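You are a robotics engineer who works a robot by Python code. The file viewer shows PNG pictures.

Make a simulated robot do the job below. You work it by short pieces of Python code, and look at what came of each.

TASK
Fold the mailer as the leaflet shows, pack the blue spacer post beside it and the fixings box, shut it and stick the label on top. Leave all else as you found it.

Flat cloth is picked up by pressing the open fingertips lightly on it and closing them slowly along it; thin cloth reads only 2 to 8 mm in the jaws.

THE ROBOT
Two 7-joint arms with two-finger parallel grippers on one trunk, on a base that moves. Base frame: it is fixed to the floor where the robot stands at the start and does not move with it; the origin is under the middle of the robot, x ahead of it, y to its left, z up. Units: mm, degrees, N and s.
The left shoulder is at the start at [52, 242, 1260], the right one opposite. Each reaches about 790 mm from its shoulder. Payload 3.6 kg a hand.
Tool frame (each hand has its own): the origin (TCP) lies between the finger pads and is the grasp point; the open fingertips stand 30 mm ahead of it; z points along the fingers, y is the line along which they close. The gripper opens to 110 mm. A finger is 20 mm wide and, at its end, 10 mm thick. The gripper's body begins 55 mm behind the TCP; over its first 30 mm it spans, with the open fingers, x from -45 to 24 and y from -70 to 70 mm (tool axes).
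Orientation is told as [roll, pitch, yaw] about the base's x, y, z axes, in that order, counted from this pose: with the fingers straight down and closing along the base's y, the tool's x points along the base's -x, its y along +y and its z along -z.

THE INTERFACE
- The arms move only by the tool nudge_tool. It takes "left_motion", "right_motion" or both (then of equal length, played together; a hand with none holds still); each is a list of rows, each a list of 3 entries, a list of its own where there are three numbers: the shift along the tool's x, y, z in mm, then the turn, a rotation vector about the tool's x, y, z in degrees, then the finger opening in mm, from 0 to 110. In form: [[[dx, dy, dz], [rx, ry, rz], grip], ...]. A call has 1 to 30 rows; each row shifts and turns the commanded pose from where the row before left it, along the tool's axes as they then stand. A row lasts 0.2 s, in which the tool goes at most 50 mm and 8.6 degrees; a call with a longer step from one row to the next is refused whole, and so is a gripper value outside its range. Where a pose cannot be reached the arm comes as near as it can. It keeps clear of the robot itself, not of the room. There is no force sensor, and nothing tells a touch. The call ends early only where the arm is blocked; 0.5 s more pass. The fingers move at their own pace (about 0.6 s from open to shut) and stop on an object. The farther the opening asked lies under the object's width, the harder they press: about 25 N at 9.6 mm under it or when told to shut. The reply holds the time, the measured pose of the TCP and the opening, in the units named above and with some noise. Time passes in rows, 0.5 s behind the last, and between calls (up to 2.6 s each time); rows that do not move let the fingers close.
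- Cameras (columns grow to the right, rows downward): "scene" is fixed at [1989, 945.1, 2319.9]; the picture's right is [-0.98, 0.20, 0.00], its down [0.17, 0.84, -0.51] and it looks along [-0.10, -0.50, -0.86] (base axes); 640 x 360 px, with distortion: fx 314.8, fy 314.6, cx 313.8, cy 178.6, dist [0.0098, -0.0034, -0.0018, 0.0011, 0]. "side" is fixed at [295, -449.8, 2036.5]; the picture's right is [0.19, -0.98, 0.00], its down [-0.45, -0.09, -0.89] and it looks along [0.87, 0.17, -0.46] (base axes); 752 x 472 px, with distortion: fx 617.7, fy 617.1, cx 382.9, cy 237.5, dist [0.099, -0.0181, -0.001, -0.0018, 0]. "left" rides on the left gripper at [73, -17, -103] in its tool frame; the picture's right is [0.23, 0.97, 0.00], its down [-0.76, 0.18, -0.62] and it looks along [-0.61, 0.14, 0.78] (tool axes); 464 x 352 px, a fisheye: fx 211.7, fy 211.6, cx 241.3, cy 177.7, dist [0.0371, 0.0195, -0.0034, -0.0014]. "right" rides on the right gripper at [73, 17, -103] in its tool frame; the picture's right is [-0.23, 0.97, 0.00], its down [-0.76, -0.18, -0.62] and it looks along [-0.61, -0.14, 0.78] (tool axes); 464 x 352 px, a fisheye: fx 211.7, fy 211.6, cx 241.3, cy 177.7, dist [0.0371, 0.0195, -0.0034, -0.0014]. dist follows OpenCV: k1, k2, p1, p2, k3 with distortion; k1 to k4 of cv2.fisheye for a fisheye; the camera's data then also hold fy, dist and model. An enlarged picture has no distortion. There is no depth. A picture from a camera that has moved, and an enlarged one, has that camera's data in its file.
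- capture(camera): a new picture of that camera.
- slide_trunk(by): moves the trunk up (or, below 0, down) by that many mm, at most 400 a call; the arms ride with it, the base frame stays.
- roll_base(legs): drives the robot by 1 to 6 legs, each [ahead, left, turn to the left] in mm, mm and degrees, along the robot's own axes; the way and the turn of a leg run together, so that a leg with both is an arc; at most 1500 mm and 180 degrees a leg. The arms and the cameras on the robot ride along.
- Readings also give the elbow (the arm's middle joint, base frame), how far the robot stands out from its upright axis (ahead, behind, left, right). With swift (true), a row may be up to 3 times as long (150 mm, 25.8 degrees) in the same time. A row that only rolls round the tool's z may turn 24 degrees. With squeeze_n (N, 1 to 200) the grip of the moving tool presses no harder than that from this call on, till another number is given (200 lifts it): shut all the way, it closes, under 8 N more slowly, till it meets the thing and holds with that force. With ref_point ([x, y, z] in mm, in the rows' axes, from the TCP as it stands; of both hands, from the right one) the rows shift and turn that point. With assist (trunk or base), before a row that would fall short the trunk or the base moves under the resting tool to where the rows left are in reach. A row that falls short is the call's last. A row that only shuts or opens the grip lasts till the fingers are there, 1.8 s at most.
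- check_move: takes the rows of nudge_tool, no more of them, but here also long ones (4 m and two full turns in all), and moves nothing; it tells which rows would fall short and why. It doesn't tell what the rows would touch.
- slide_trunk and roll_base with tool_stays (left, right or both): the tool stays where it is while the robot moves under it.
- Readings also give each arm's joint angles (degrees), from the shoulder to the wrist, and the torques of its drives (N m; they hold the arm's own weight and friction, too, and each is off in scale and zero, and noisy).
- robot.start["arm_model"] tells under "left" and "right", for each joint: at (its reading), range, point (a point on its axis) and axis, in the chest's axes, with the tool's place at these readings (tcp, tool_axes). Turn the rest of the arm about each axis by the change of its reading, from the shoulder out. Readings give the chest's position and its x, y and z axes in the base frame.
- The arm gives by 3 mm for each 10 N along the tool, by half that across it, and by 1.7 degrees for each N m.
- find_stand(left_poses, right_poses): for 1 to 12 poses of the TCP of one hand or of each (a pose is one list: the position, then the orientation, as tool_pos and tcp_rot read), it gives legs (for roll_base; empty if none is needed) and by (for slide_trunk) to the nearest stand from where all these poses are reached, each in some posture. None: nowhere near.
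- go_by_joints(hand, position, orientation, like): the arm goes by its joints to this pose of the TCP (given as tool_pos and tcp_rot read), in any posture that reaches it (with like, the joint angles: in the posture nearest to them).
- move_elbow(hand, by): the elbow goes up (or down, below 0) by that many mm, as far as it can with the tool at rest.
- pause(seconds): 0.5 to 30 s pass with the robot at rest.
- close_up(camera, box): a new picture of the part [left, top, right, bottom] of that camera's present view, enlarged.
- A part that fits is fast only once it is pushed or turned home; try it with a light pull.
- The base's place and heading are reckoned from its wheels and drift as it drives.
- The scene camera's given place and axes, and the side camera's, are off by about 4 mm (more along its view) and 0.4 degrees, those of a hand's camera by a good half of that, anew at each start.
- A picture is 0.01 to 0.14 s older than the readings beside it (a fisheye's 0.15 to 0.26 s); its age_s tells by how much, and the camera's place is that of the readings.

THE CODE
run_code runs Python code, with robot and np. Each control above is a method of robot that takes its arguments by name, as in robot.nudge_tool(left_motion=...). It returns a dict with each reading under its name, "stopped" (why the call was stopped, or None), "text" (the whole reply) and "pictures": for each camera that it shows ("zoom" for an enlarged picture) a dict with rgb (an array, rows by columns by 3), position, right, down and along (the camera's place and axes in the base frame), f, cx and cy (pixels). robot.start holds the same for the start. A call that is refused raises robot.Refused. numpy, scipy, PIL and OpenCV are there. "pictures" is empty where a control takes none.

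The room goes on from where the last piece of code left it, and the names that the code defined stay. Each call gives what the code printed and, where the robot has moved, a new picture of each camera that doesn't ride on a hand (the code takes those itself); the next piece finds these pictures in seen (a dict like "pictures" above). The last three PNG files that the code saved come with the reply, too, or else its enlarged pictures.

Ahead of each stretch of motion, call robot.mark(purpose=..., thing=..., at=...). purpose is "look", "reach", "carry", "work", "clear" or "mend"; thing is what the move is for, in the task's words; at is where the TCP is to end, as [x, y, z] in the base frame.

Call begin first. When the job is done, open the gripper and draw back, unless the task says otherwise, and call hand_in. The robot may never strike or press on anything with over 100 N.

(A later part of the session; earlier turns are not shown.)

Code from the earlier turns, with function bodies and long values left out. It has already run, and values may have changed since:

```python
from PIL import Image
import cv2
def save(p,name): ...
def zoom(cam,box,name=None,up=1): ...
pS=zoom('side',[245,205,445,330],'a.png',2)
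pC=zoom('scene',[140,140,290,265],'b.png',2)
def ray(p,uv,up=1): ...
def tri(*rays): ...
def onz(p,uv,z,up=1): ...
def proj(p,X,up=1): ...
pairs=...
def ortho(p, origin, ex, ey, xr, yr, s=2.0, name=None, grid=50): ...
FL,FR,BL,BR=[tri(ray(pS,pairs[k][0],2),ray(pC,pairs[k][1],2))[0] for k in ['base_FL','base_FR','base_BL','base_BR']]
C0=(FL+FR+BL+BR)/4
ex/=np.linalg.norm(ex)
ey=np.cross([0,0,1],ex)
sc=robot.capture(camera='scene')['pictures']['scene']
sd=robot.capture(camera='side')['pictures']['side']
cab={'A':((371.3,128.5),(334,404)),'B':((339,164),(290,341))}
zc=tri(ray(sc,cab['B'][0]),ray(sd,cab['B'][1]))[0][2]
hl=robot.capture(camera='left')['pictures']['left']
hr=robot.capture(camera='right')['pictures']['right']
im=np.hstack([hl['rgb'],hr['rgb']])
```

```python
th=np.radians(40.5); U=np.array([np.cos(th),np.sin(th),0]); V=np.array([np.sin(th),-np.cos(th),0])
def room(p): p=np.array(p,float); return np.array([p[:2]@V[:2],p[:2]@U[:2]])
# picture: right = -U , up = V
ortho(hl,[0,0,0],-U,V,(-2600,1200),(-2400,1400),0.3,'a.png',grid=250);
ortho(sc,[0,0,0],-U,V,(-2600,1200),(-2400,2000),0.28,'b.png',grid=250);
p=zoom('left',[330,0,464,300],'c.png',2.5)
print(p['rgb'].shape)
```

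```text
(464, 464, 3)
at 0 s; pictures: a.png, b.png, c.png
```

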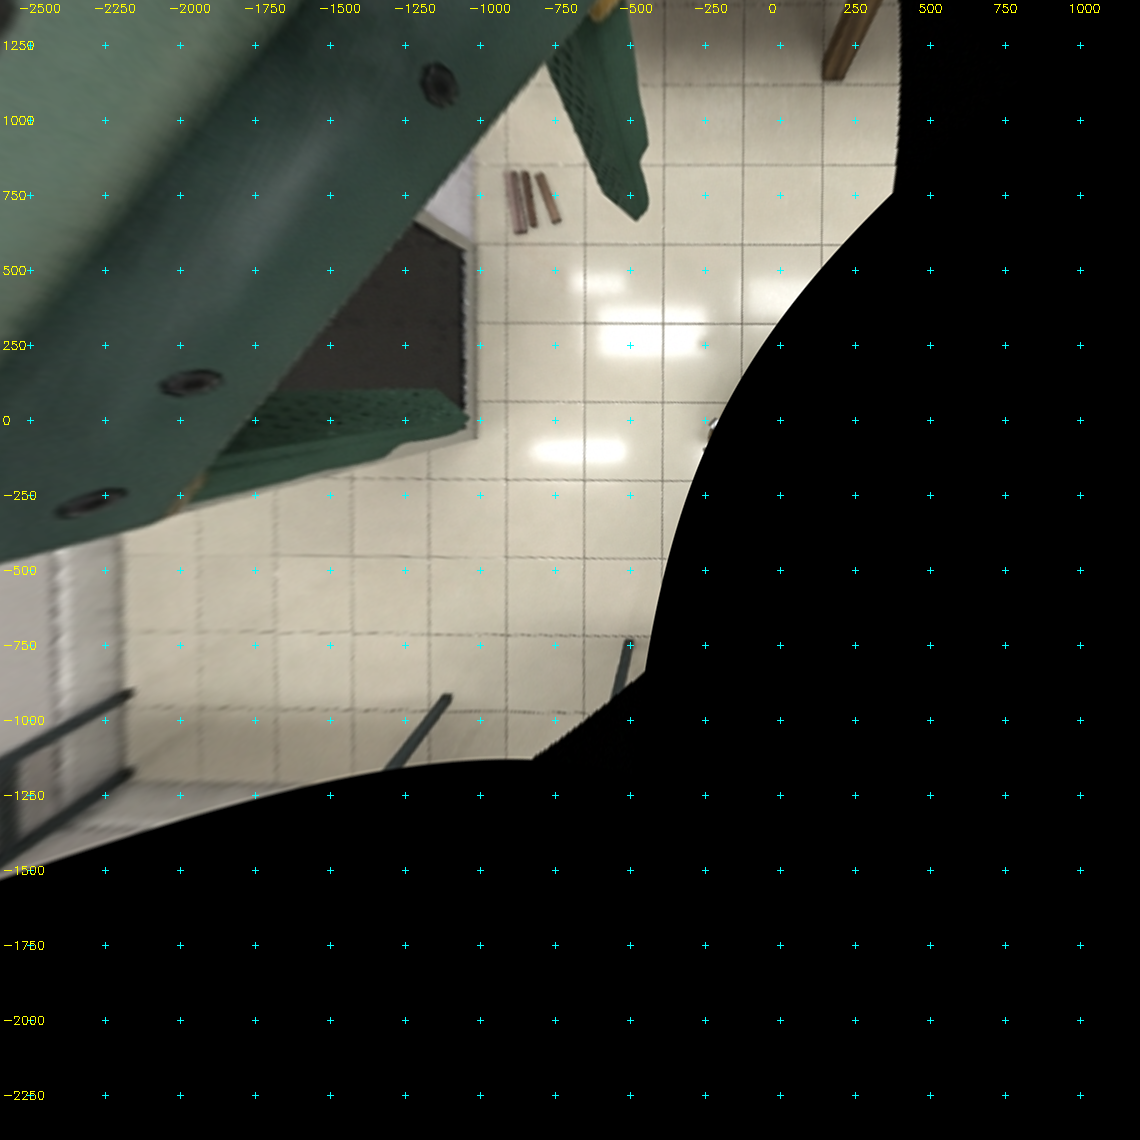

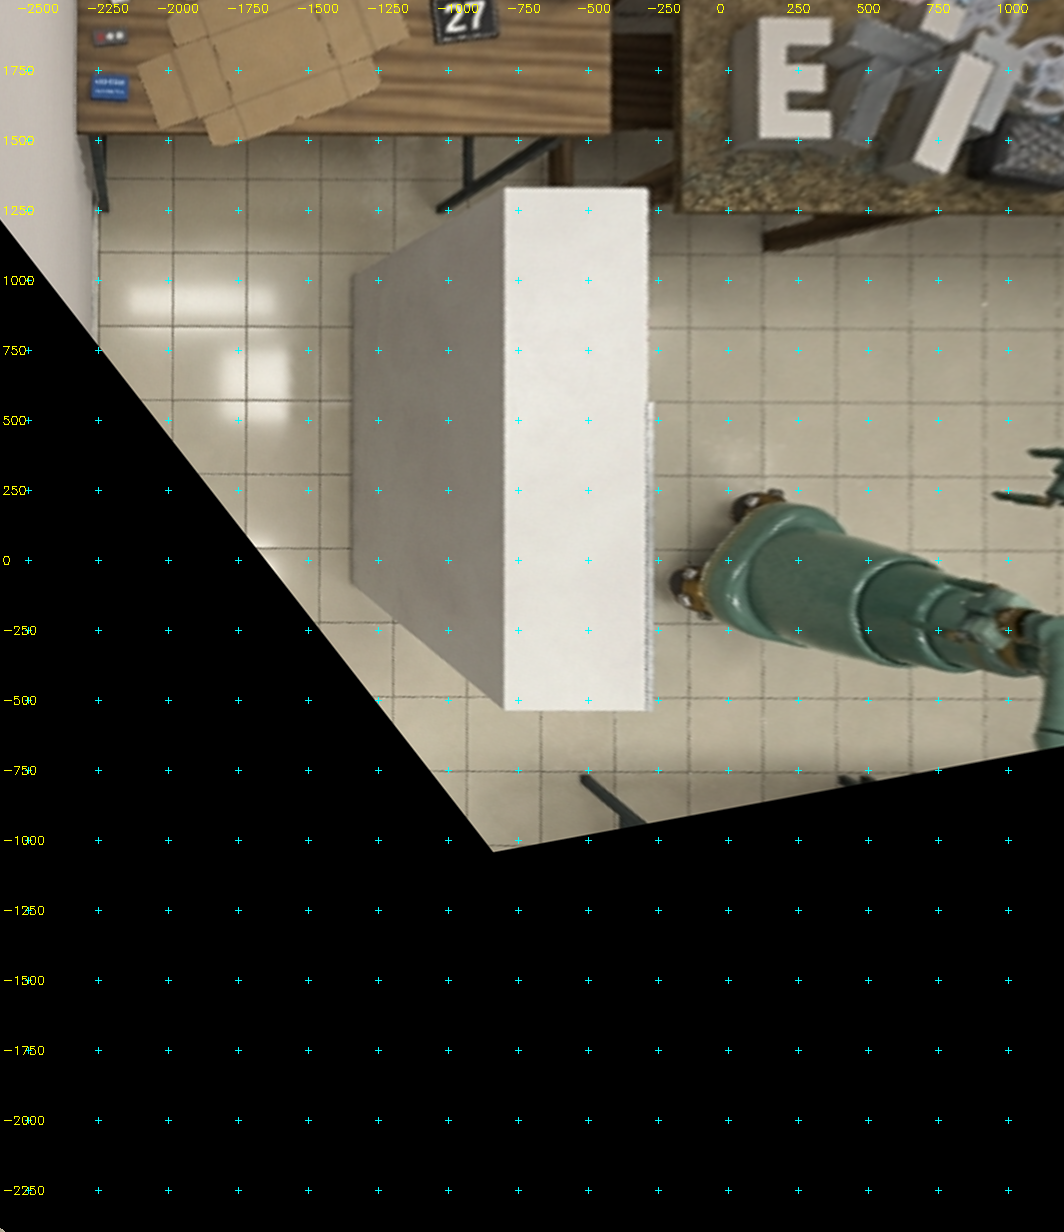

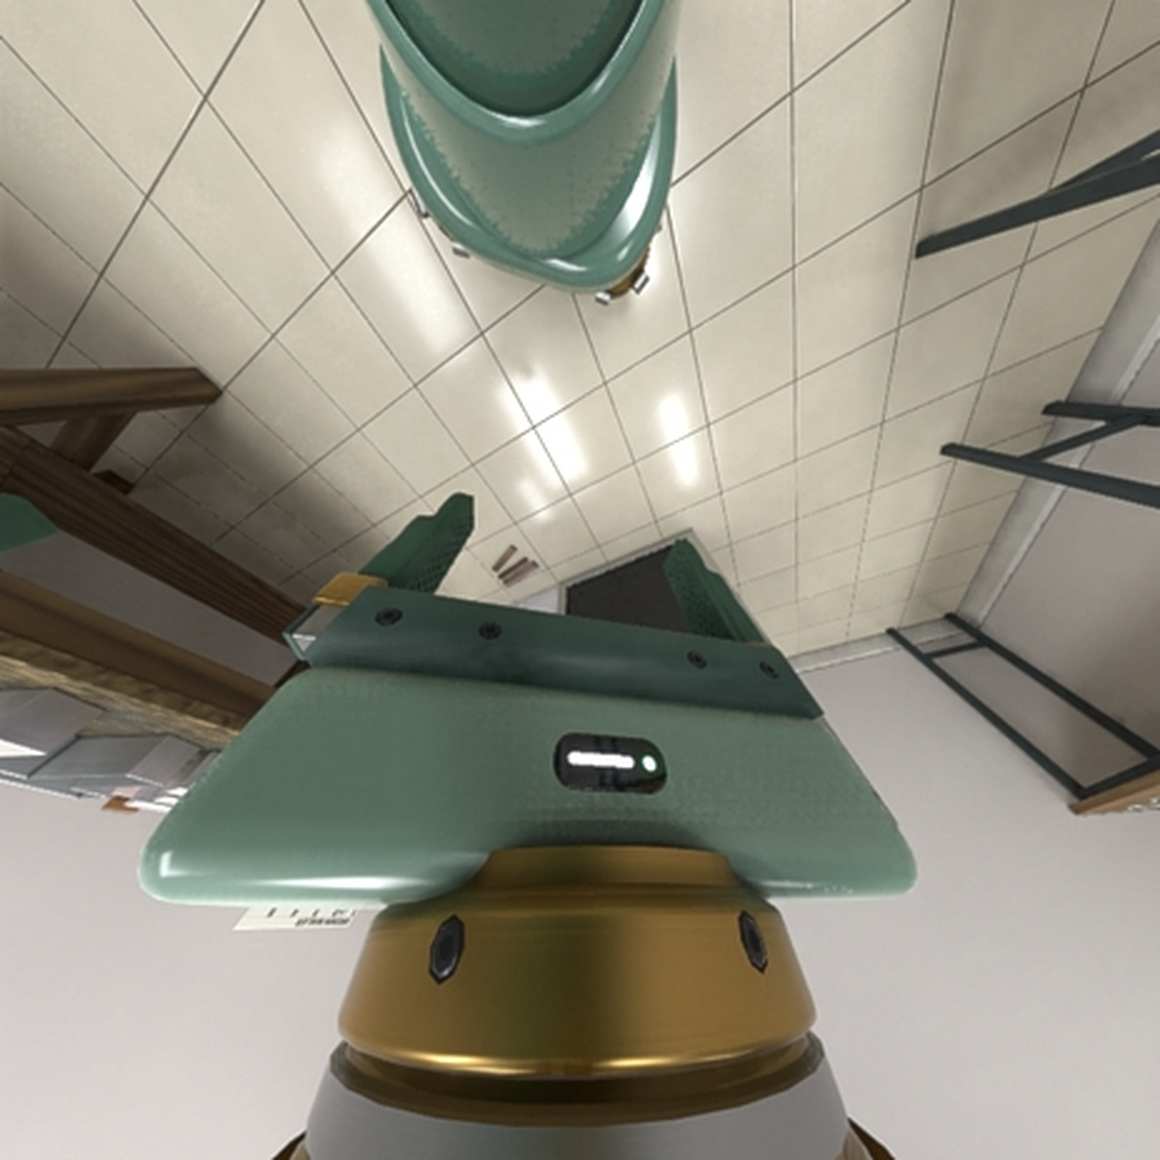

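```python
pT=zoom('scene',[95,60,355,300])
ortho(pT,[0,0,770],-U,V,(-2320,-900),(1100,1980),0.95,'a.png',grid=100);
pLf=zoom('side',[430,215,570,355]); pLc=zoom('scene',[195,55,305,150])
cs={'TL':((296,35),(135,173)),'TR':((567,211),(337,23)),'BL':((170,276),(248,333))}
Q={k:tri(ray(pLf,a),ray(pLc,b)) for k,(a,b) in cs.items()}
for k in Q: print(k,Q[k],room(Q[k][0]))
e1=Q['TR'][0]-Q['TL'][0]; w=np.linalg.norm(e1); e1/=w; e2=Q['TL'][0]-Q['BL'][0]; h=np.linalg.norm(e2); e2/=h
print(w,h,e1@e2)
pz=zoom('side',[436,222,562,352])
ortho(pz,Q['BL'][0],e1,e2,(0,w),(0,h),3.6,'b.png',grid=0);
pz=zoom('side',[480,300,530,350])
ortho(pz,Q['BL'][0],e1,e2,(w*0.55,w),(0,h*0.5),7,'c.png',grid=0);
# console height
o,d=ray(p,(1070,808),2.5); t=(2200-o@U)/(d@U); X=o+t*d; print(room(X),X[2])
```

```text
TL (array([2346.5, -404.1, 1036.9]), [0.2, 0.2]) [1831.3 1521.8]
TR (array([2022.8, -670.9, 1036.4]), [0.5, 0.5]) [1823.9 1102.4]
BL (array([2249.9, -288.6,  774.9]), [0.0, 0.0]) [1680.7 1523.4]
419.50445615739494 302.24898326264463 -0.004730979576589224
[-865.9 2200. ] 784.9410183577977
at 0 s; pictures: a.png, b.png, c.png
```

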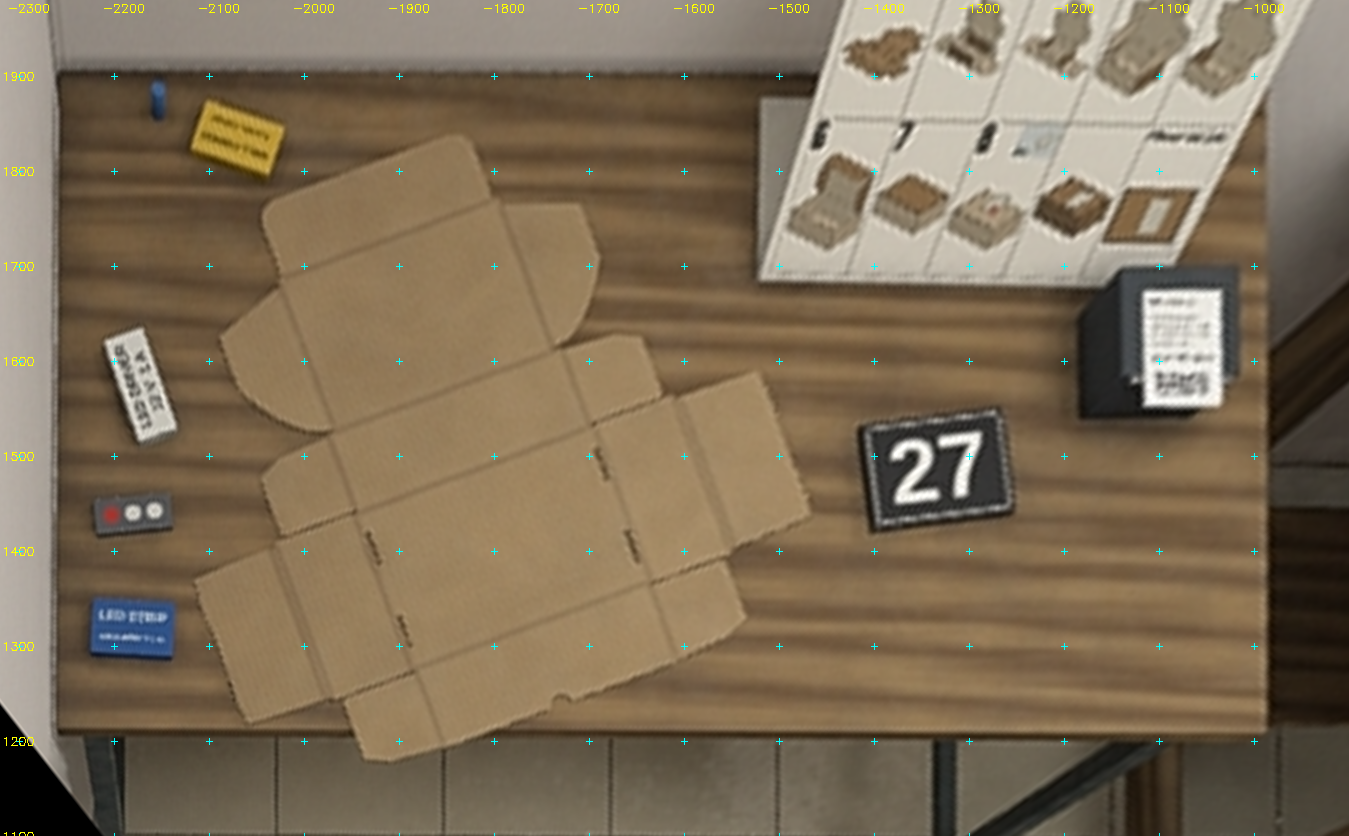

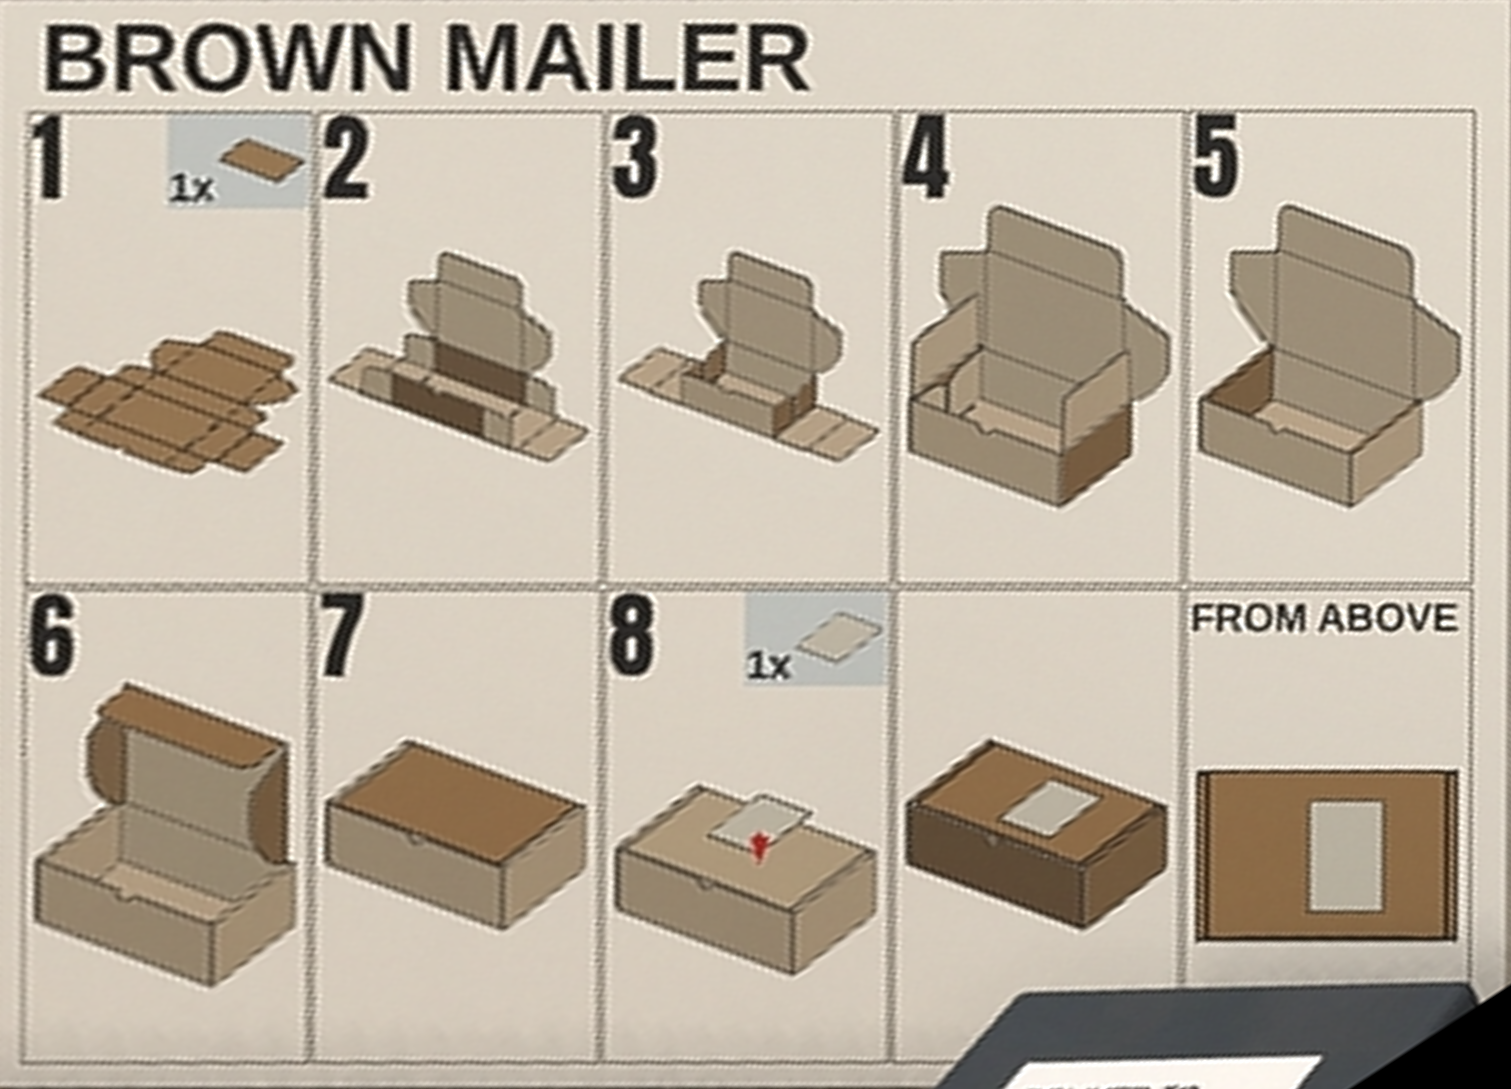

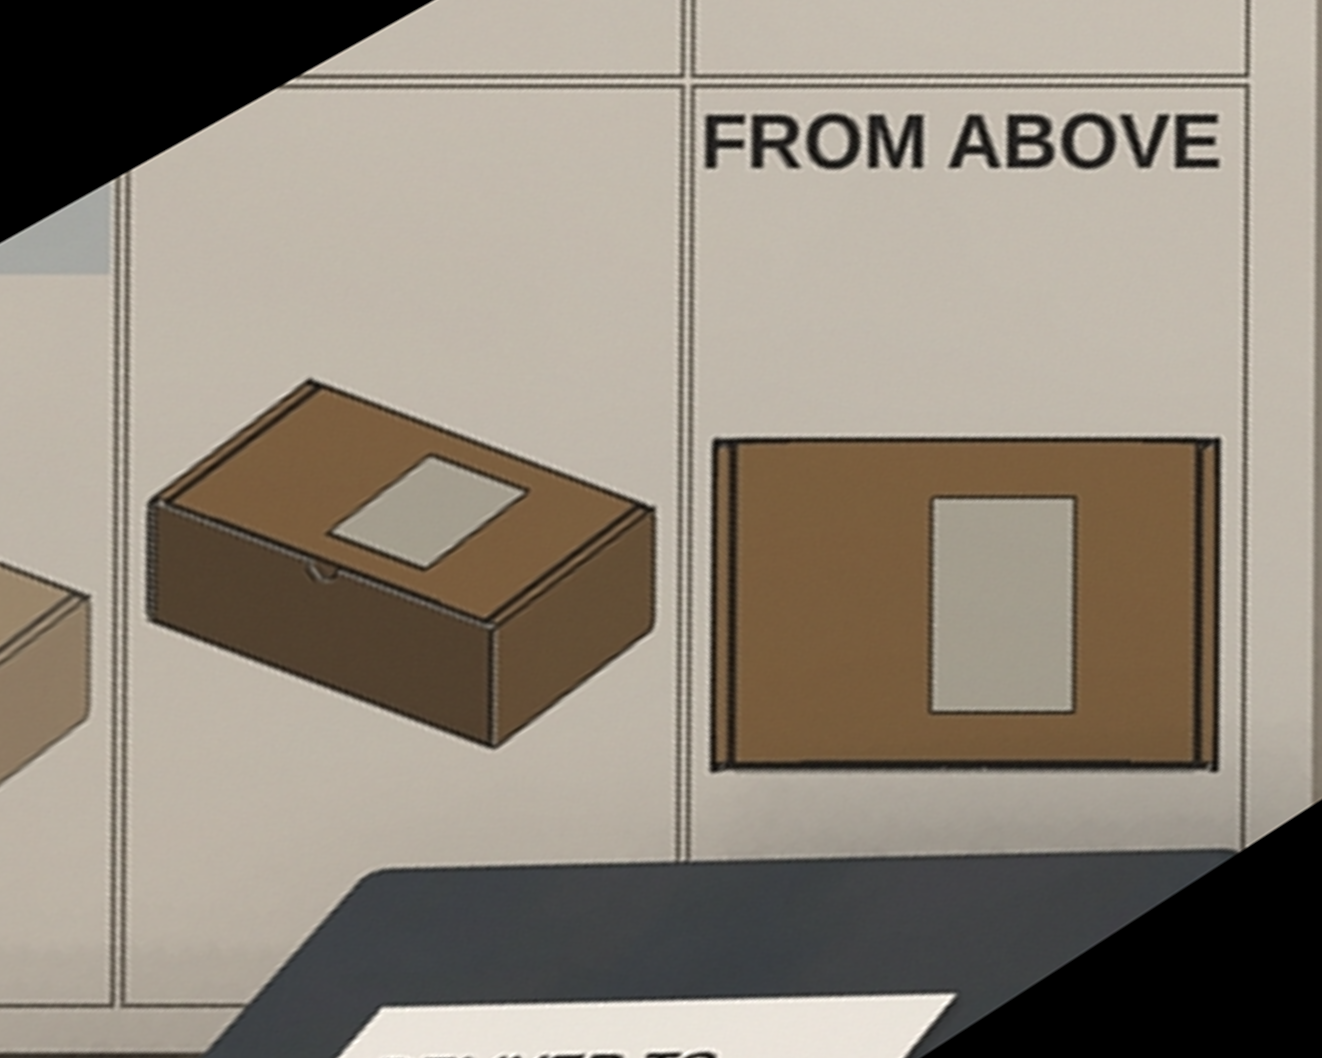

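```python
lib=r'''
import numpy as np, cv2
from scipy.spatial.transform import Rotation as Rot, Slerp
R0=np.diag([-1.,1.,-1.])
def rpy2R(rpy): return Rot.from_euler('xyz',rpy,degrees=True).as_matrix()@R0
def R2rpy(R): return Rot.from_matrix(R@R0.T).as_euler('xyz',degrees=True)
def Rx(a): return Rot.from_euler('x',a,degrees=True).as_matrix()
def Ry(a): return Rot.from_euler('y',a,degrees=True).as_matrix()
def Rz(a): return Rot.from_euler('z',a,degrees=True).as_matrix()
def nrm(v): v=np.array(v,float); return v/np.linalg.norm(v)
def frame(z,y):
    z=nrm(z); y=np.array(y,float); y=nrm(y-z*(y@z)); return np.stack([np.cross(y,z),y,z],1)
def framex(z,x):
    z=nrm(z); x=np.array(x,float); x=nrm(x-z*(x@z)); return np.stack([x,np.cross(z,x),z],1)
def ang(Ra,Rb): return np.degrees(Rot.from_matrix(Ra.T@Rb).magnitude())
'''
open('lib0.py','w').write(lib); exec(lib)
AM=robot.start['arm_model']
def fk(hand,q):
    m=AM[hand]; R=np.eye(3); t=np.zeros(3); pts=[];axs=[]
    for i in range(7):
        p=np.array(m['point'][i]); a=np.array(m['axis'][i])
        pts.append(R@p+t); axs.append(R@a)
        Ri=Rot.from_rotvec(a/np.linalg.norm(a)*np.radians(q[i]-m['at'][i])).as_matrix()
        t=R@(p-Ri@p)+t; R=R@Ri
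    return R@np.array(m['tcp'])+t, R@np.array(m['tool_axes']).T, np.array(pts), np.array(axs)
RW=np.stack([-U,V,[0,0,1]],1)   # table frame axes in the base frame (X right, Y ahead)
def toB(p): return RW@np.array(p,float)
def toW(p): return RW.T@np.array(p,float)
DOWN=framex([0,0,-1],[0,-1,0])   # fingers down, camera toward the robot (table frame)
def pose(p,R): return [toB(p).tolist(),R2rpy(RW@R).tolist()]
for P in [[pose([-2153,1857,800],Rx(50)@DOWN)],[pose([-2153,1857,800],Rx(20)@DOWN)]]:
    try: print(robot.find_stand(left_poses=[P[0][0]+P[0][1]])['text'])
    except Exception as e:
        print(e); print(robot.find_stand(left_poses=P)['text'])
print(robot.find_stand(left_poses=[[700,200,300,0,0,0]])['text'])
pz=zoom('scene',[480,0,640,215],'a.png',2)
pz=zoom('right',[0,0,464,352],'b.png',2.5)
```

```text
legs: None
by: None
legs: None
by: None
legs: [[450.0, 0.0, 0.0]]
by: -300.0
at 0 s; pictures: scene, side, a.png, b.png
```

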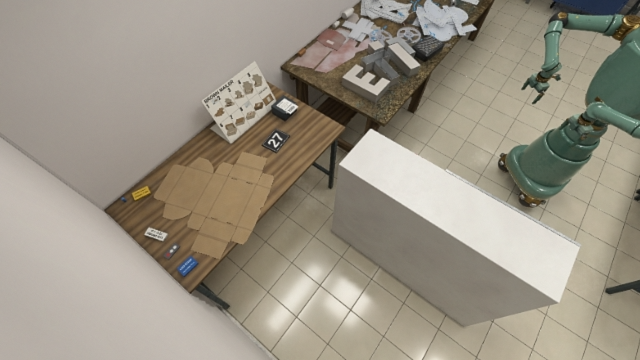

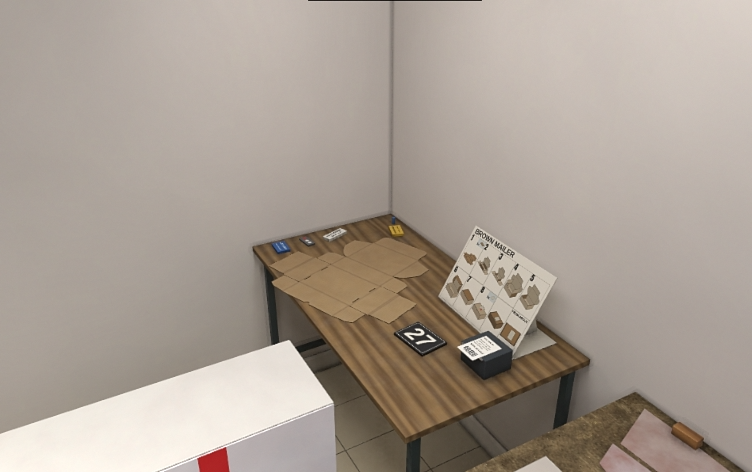

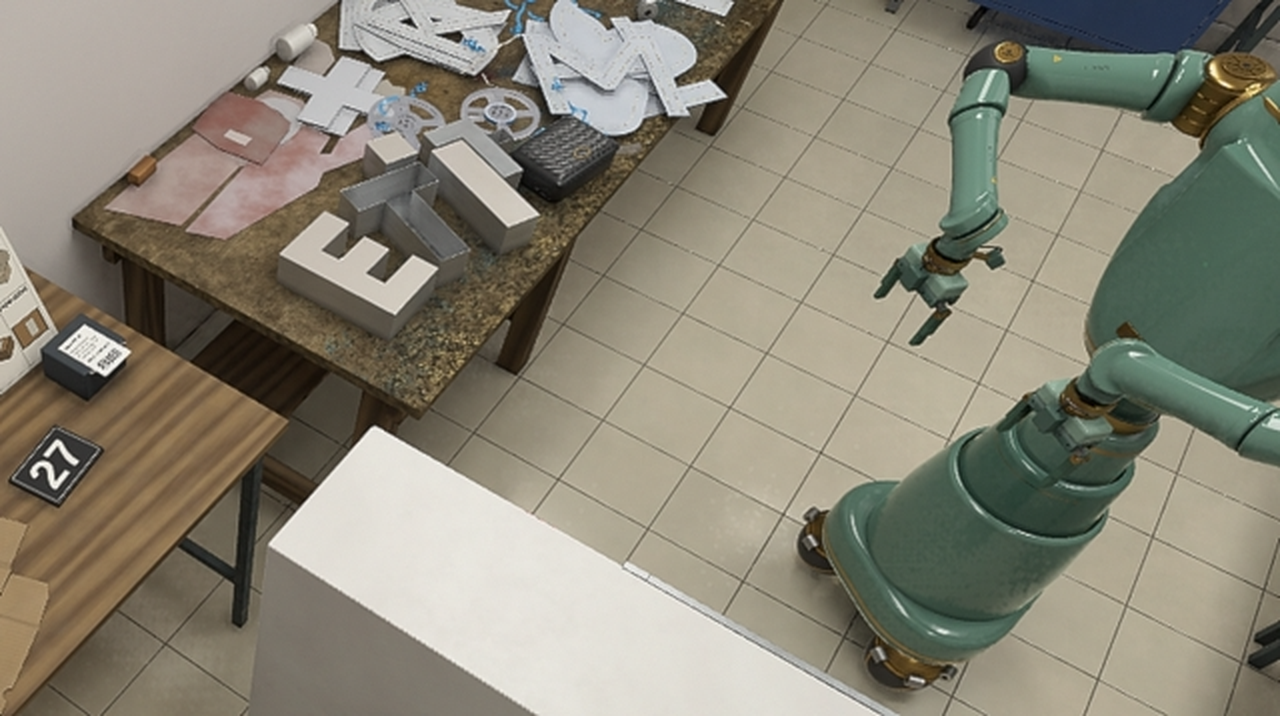

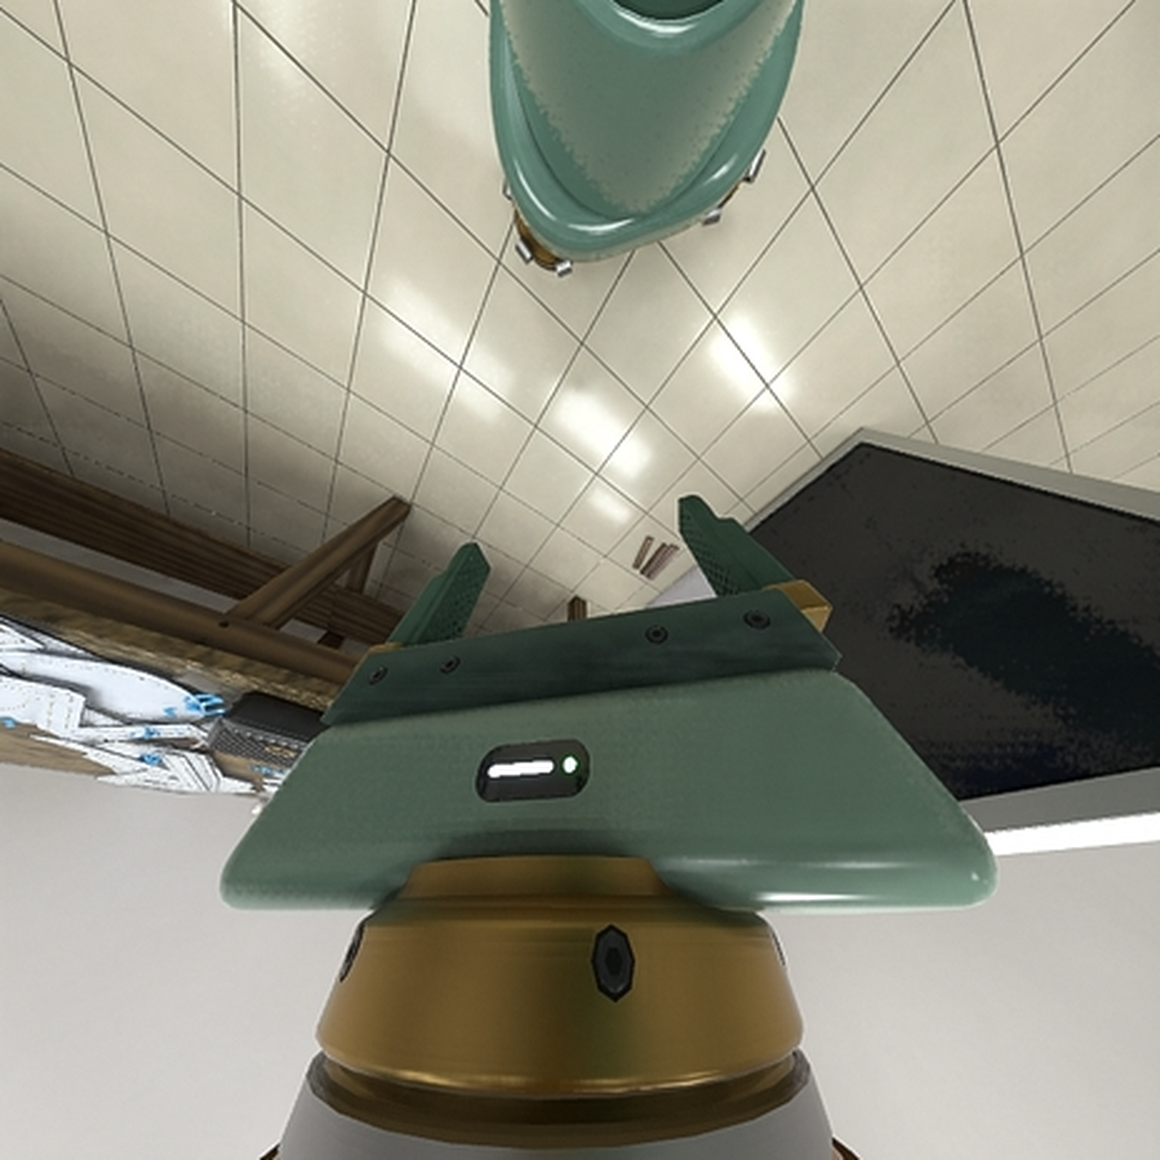

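```python
def leg_between(A,B):
    # A,B = (X,Y,heading deg) in any planar frame; constant twist
    dth=np.radians(B[2]-A[2]); d=Rz(-A[2])[:2,:2]@(np.array(B[:2],float)-np.array(A[:2],float))
    if abs(dth)<1e-6: return [d[0],d[1],0.]
    M=np.array([[np.sin(dth),-(1-np.cos(dth))],[1-np.cos(dth),np.sin(dth)]])/dth
    v=np.linalg.solve(M,d); return [v[0],v[1],np.degrees(dth)]
def along_leg(A,leg,t):
    dth=np.radians(leg[2])*t; v=np.array(leg[:2])*t
    M=np.eye(2) if abs(dth)<1e-6 else np.array([[np.sin(dth),-(1-np.cos(dth))],[1-np.cos(dth),np.sin(dth)]])/dth
    d=Rz(A[2])[:2,:2]@(M@v); return (A[0]+d[0],A[1]+d[1],A[2]+np.degrees(dth))
obs={'cab':(-1337,-1027,-87,1022,939),'bench':(-560,500,-1300,-720,900),'console':(-2260,-1060,-1300,-866,1000),'wall':(-3000,-2260,-2000,3000,3000),'table':(-2256,-985,1209,1906,770)}
parts=[((100,195),85,0),((100,-195),85,0),((-236,0),85,0),((0,0),210,0),((315,409),65,1150),((303,-425),65,1150),((386,143),95,970),((432,-182),95,970)]
def clear(S):
    out={}
    for k,(x0,x1,y0,y1,h) in obs.items():
        m=1e9
        for c,r,z in parts:
            if z>h: continue
            p=np.array(S[:2])+Rz(S[2])[:2,:2]@np.array(c)
            m=min(m,np.hypot(max(x0-p[0],0,p[0]-x1),max(y0-p[1],0,p[1]-y1))-r)
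        out[k]=m
    return out
path=[(0,0,139.5),(-930,-440,130),(-1480,-470,115),(-1710,-100,90),(-1710,850,90)]
for A,B in zip(path[:-1],path[1:]):
    L=leg_between(A,B); cl=[clear(along_leg(A,L,t)) for t in np.linspace(0,1,40)]
    print(np.array(L),{k:int(min(c[k] for c in cl)) for k in obs})
```

```text
[342.6 971.4  -9.5] {'cab': 151, 'bench': 88, 'console': 235, 'wall': 749, 'table': 1291}
[271.  481.4 -15. ] {'cab': 100, 'bench': 154, 'console': 96, 'wall': 211, 'table': 1368}
[414.3 145.6 -25. ] {'cab': 45, 'bench': 736, 'console': 97, 'wall': 76, 'table': 1099}
[950.   0.   0.] {'cab': 93, 'bench': 1096, 'console': 445, 'wall': 76, 'table': 149}
at 0 s; pictures: none, as the robot has not moved
```

```python
robot.mark(purpose='reach',thing='the mailer',at=toB([-1790,1400,900]).tolist())
r=robot.nudge_tool(left_motion=[[[0,0,-40],[0,0,0],110]]*2,right_motion=[[[0,0,-37],[0,0,0],110]]*2)
print(r['text'])
path=[(0,0,139.5),(-930,-430,130),(-1490,-470,115),(-1730,-120,90),(-1710,850,90)]
r=robot.roll_base(legs=[leg_between(path[0],path[1])])
print(r['text'])
def rpose(r):
    x,y,h=r['robot x, y, heading']; p=toW([x,y,0]); return (p[0],p[1],h+139.5)
print(rpose(r))
hl=robot.capture(camera='left')['pictures']['left']
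pz=zoom('left',[0,0,464,352],'b.png',2)
```

```text
time_s: 0.8
left_tool_pos: [386.6, 143.6, 1008.4]
left_tcp_rot: [-0.1, 0.0, 0.0]
left_width: 109.9
left_joint angles: [96.4, 39.3, -103.6, 119.6, -123.6, 93.7, -127.3]
left_joint torques: [13.51, -0.12, 6.36, 0.41, 0.09, 0.14, -0.06]
left_elbow: [311.7, 414.6, 1260.1]
right_tool_pos: [426.9, -183.3, 1005.3]
right_tcp_rot: [0.2, 0.0, -0.1]
right_width: 109.9
right_joint angles: [96.6, 43.2, -104.0, 111.6, -121.4, 92.5, -138.8]
right_joint torques: [14.78, 0.07, 7.66, 0.09, 0.11, 0.09, 0.04]
right_elbow: [297.9, -437.0, 1257.8]
left joints allow a turn about the tool's z of: [50.0, -330.0]
right joints allow a turn about the tool's z of: [340.0, -40.0]
trunk travel left (down, up): [-375.0, 388.0]
robot x, y, heading: [0.6, -0.3, -0.1]
stands out: [487.0, 321.0, 485.0, 502.0]
chest position: [33.1, -0.6, 1262.3]
chest axes: [[0.996, 0.0, -0.089], [0.0, 1.0, 0.0], [0.089, 0.0, 0.996]]
time_s: 6.5
left_tool_pos: [850.7, 1009.0, 1007.2]
left_tcp_rot: [0.0, 0.0, -10.7]
left_width: 109.9
left_joint angles: [96.4, 39.2, -103.6, 119.5, -123.5, 93.7, -127.4]
left_joint torques: [13.32, 0.36, 6.26, 0.42, 0.07, 0.04, -0.04]
left_elbow: [830.6, 1290.1, 1259.5]
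right_tool_pos: [831.8, 679.0, 1004.5]
right_tcp_rot: [0.1, 0.2, -10.6]
right_width: 109.9
right_joint angles: [96.6, 43.1, -104.0, 111.5, -121.4, 92.6, -138.9]
right_joint torques: [14.09, 0.1, 7.17, 0.02, -0.05, 0.05, 0.06]
right_elbow: [657.4, 459.5, 1258.4]
trunk travel left (down, up): [-375.0, 388.0]
robot x, y, heading: [438.4, 938.4, -11.0]
stands out: [488.0, 323.0, 485.0, 502.0]
chest position: [476.8, 932.9, 1261.3]
chest axes: [[0.9787, -0.1847, -0.0894], [0.1854, 0.9827, -0.0003], [0.0879, -0.0162, 0.996]]
(np.float64(-942.8040238720979), np.float64(-428.8469337311165), 128.5)
at 6 s; pictures: scene, side, b.png
```

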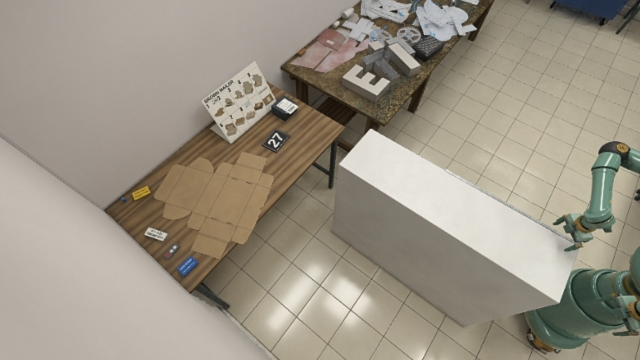

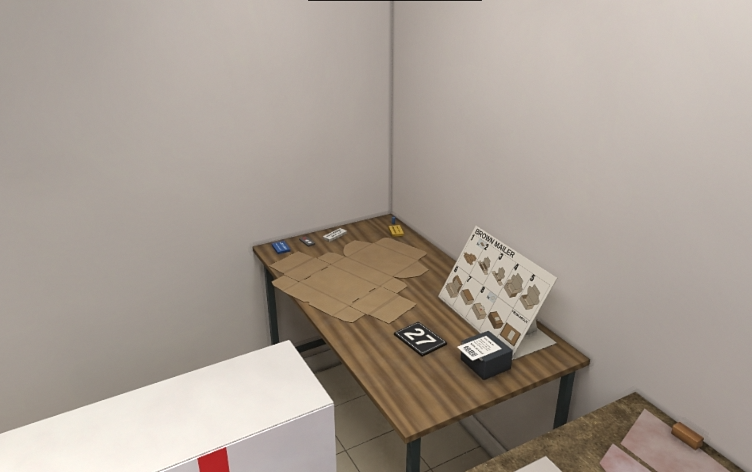

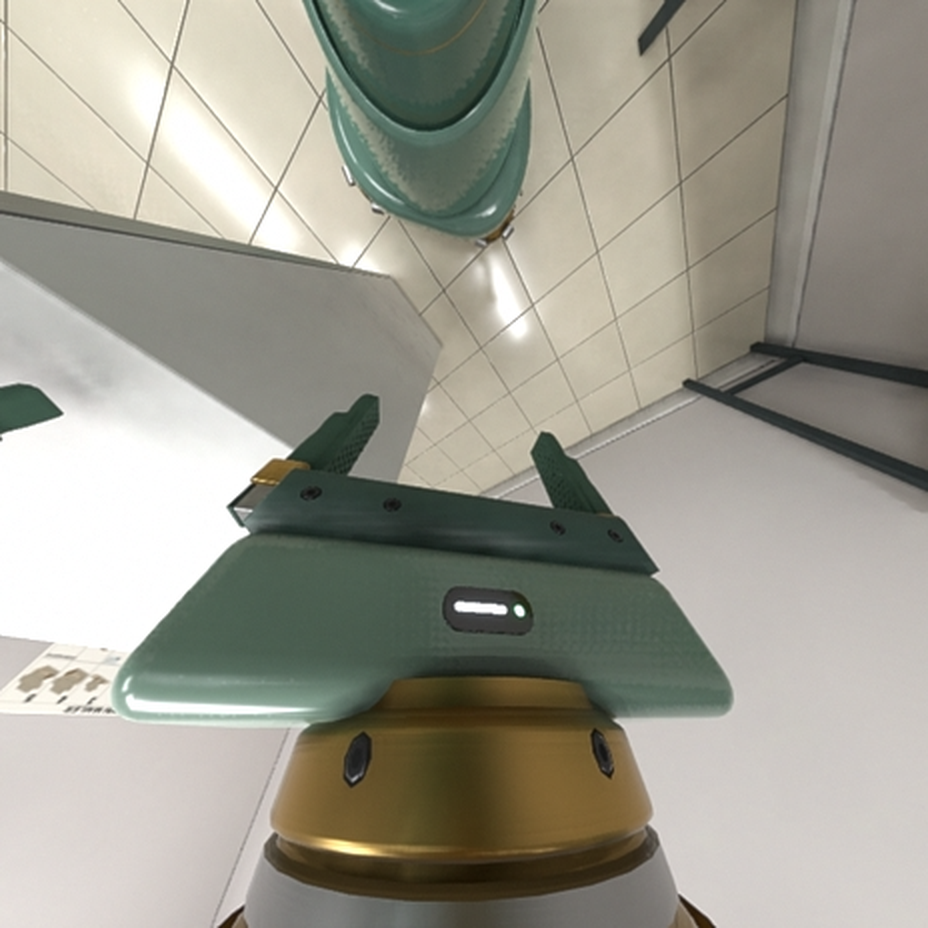

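```python
for uv in [(441,347),(390,277),(686,384),(642,55)]: print(toW(onz(pz,uv,0,2)))
hr=robot.capture(camera='right')['pictures']['right']
pz2=zoom('right',[0,0,464,352],'b.png',2)
ortho(hl,[0,0,0],-U,V,(-2500,-500),(-1400,300),0.5,'a.png',grid=100);
```

```text
[-1333.5   -54.5     0. ]
[-1029.6   -61.2     0. ]
[-2224.2  -919.6     0. ]
[-1148.5  -926.4     0. ]
at 6 s; pictures: b.png, a.png
```

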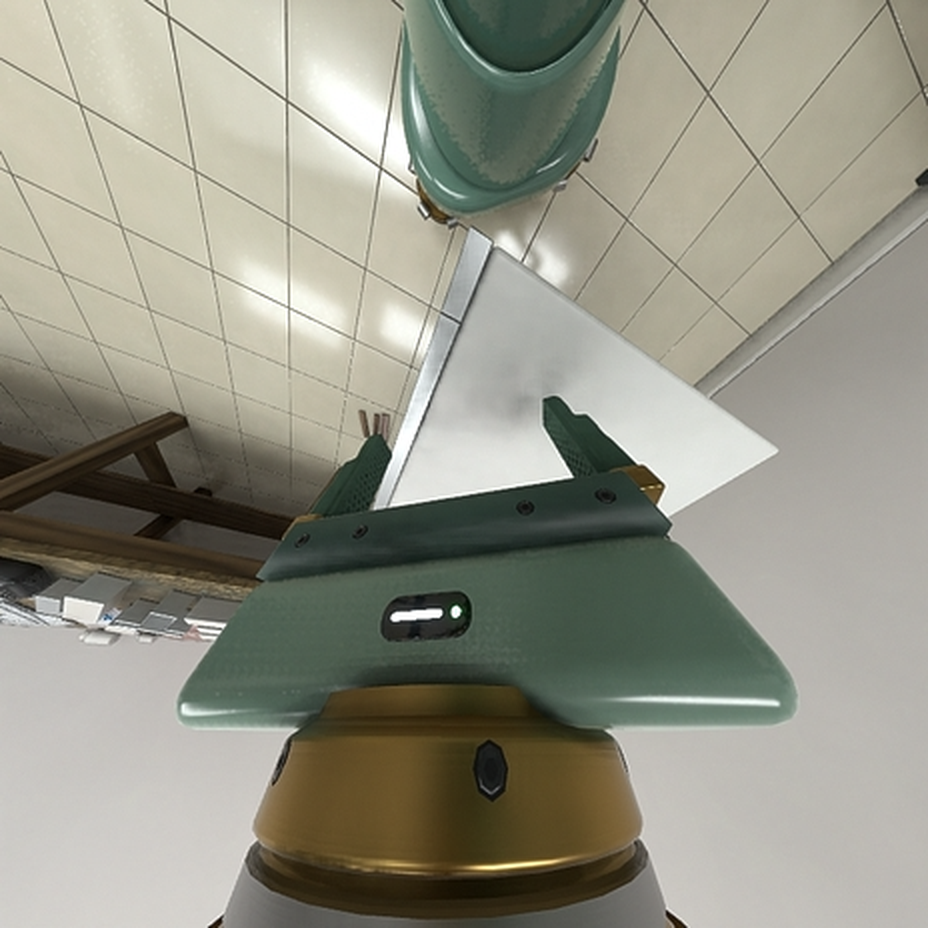

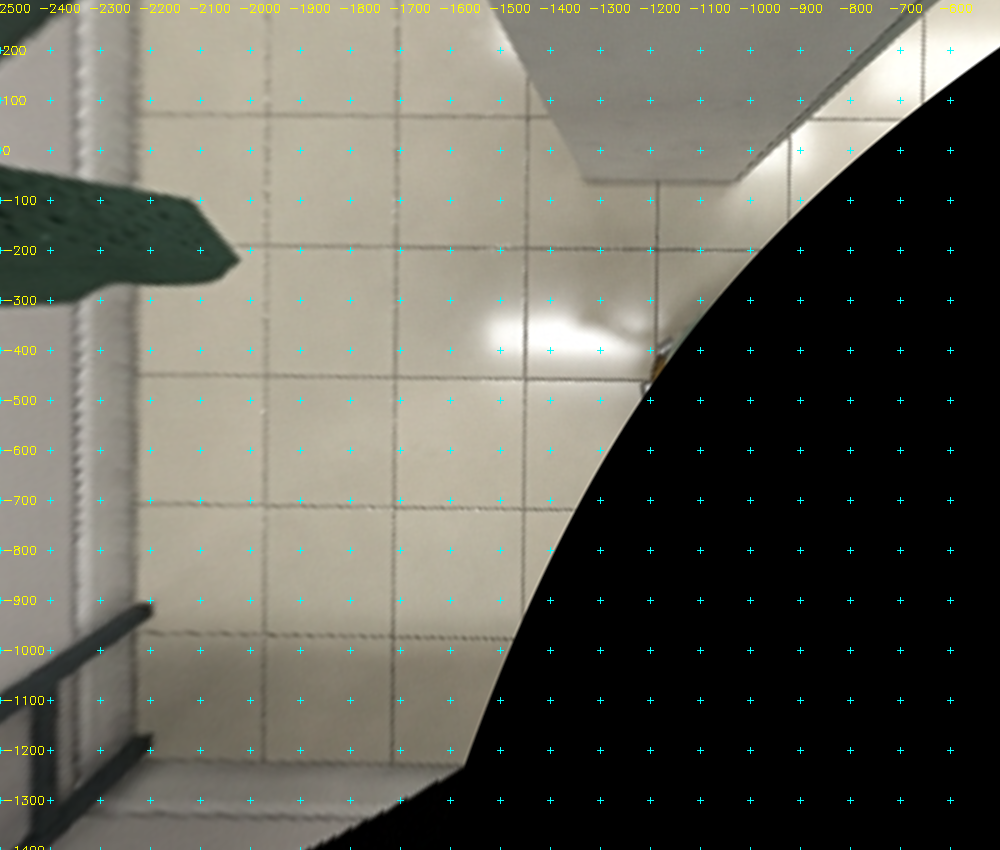

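```python
S=rpose(r)
path=[S,(-1490,-460,115),(-1715,-150,90),(-1715,600,90)]
legs=[leg_between(A,B) for A,B in zip(path[:-1],path[1:])]
for A,L in zip(path,legs):
    cl=[clear(along_leg(A,L,t)) for t in np.linspace(0,1,40)]
    print(np.array(L),{k:int(min(c[k] for c in cl)) for k in obs})
r=robot.roll_base(legs=legs)
print(r['text']); print(rpose(r))
hl=robot.capture(camera='left')['pictures']['left']
pz=zoom('left',[0,0,464,352],'b.png',2)
```

```text
[262.1 482.8 -13.5] {'cab': 88, 'bench': 173, 'console': 106, 'wall': 201, 'table': 1359}
[354.2 153.8 -25. ] {'cab': 59, 'bench': 746, 'console': 107, 'wall': 71, 'table': 1149}
[750.   0.   0.] {'cab': 98, 'bench': 1077, 'console': 395, 'wall': 71, 'table': 399}
time_s: 23.9
left_tool_pos: [2094.8, 445.8, 1006.0]
left_tcp_rot: [0.0, 0.1, -49.4]
left_width: 109.9
left_joint angles: [96.4, 39.2, -103.6, 119.5, -123.5, 93.7, -127.4]
left_joint torques: [13.17, 0.25, 6.13, 0.41, 0.03, 0.06, -0.02]
left_elbow: [2253.9, 680.0, 1259.2]
right_tool_pos: [1874.5, 200.7, 1005.0]
right_tcp_rot: [0.0, 0.1, -49.5]
right_width: 109.9
right_joint angles: [96.6, 43.1, -104.0, 111.5, -121.3, 92.6, -138.9]
right_joint torques: [14.6, -0.34, 7.36, 0.21, 0.01, 0.07, 0.05]
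right_elbow: [1599.4, 136.3, 1258.1]
trunk travel left (down, up): [-375.0, 388.0]
robot x, y, heading: [1736.7, 647.1, -49.5]
stands out: [488.0, 328.0, 484.0, 502.0]
chest position: [1756.6, 620.6, 1261.7]
chest axes: [[0.6482, -0.7562, -0.0896], [0.7593, 0.6508, 0.0], [0.0583, -0.068, 0.996]]
(np.float64(-1740.8548725320356), np.float64(635.83772519525), 90.0)
at 24 s; pictures: scene, side, b.png
```

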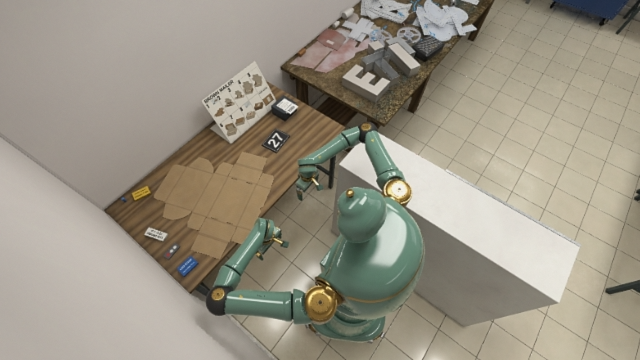

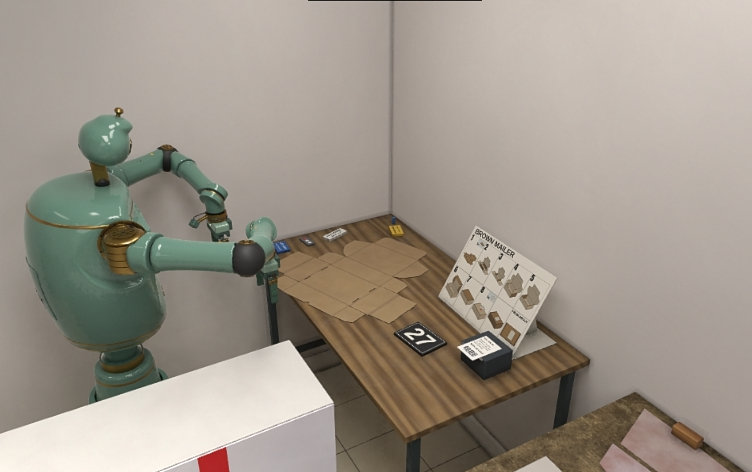

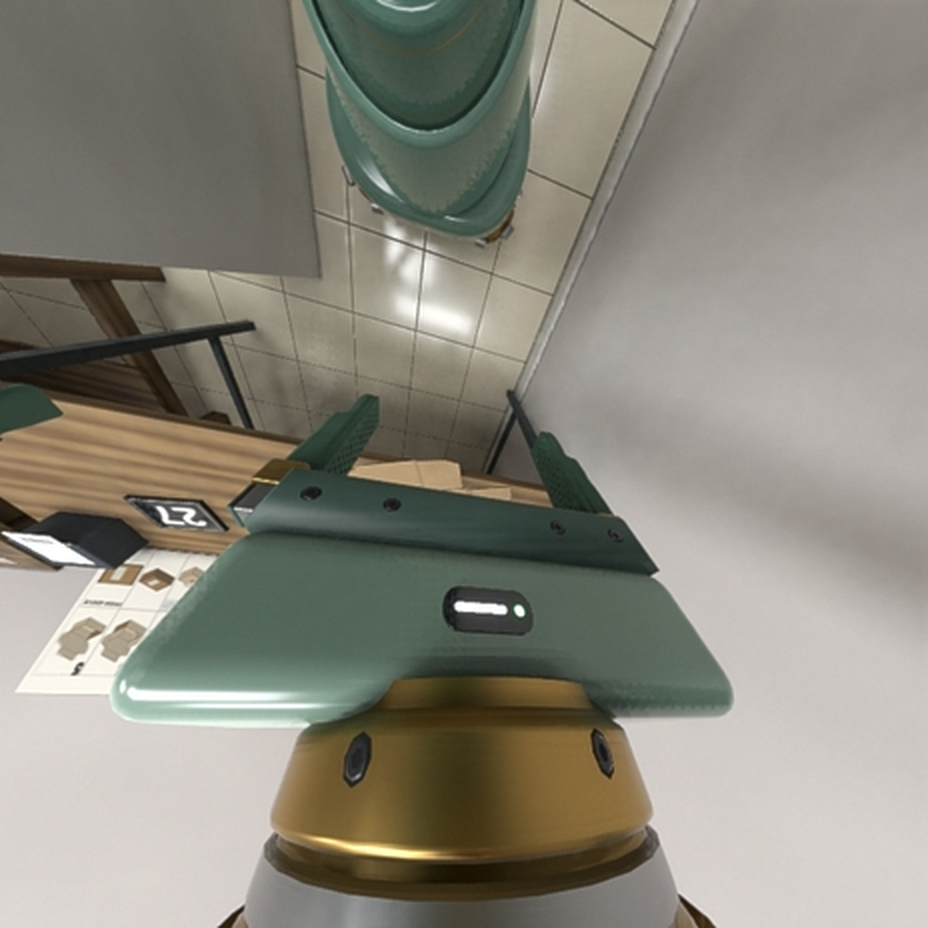

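```python
def tcp(r,h): return np.array(r[h+'_tool_pos'],float), rpy2R(r[h+'_tcp_rot'])
def mark_pts(p,pts,name,up=1,col=(255,0,0)):
    im=Image.fromarray(p['rgb'].astype(np.uint8)); im=np.array(im.resize((int(im.width*up),int(im.height*up)),Image.LANCZOS))
    for uv in proj(p,pts,up): cv2.drawMarker(im,(int(round(uv[0])),int(round(uv[1]))),col,cv2.MARKER_CROSS,9,1)
    Image.fromarray(im).save(name)
pts=[]
for h in ['left','right']:
    P,R=tcp(r,h)
    for t in [(0,55,30),(0,-55,30),(73,-17 if h=='left' else 17,-103)]: pts.append(P+R@np.array(t))
    pts.append(np.array(r[h+'_elbow']))
z1=zoom('scene',[240,150,345,270]); z2=zoom('side',[170,180,310,320])
mark_pts(z1,pts,'a.png',2); mark_pts(z2,pts,'b.png',2)
```

```text
at 24 s; pictures: a.png, b.png
```

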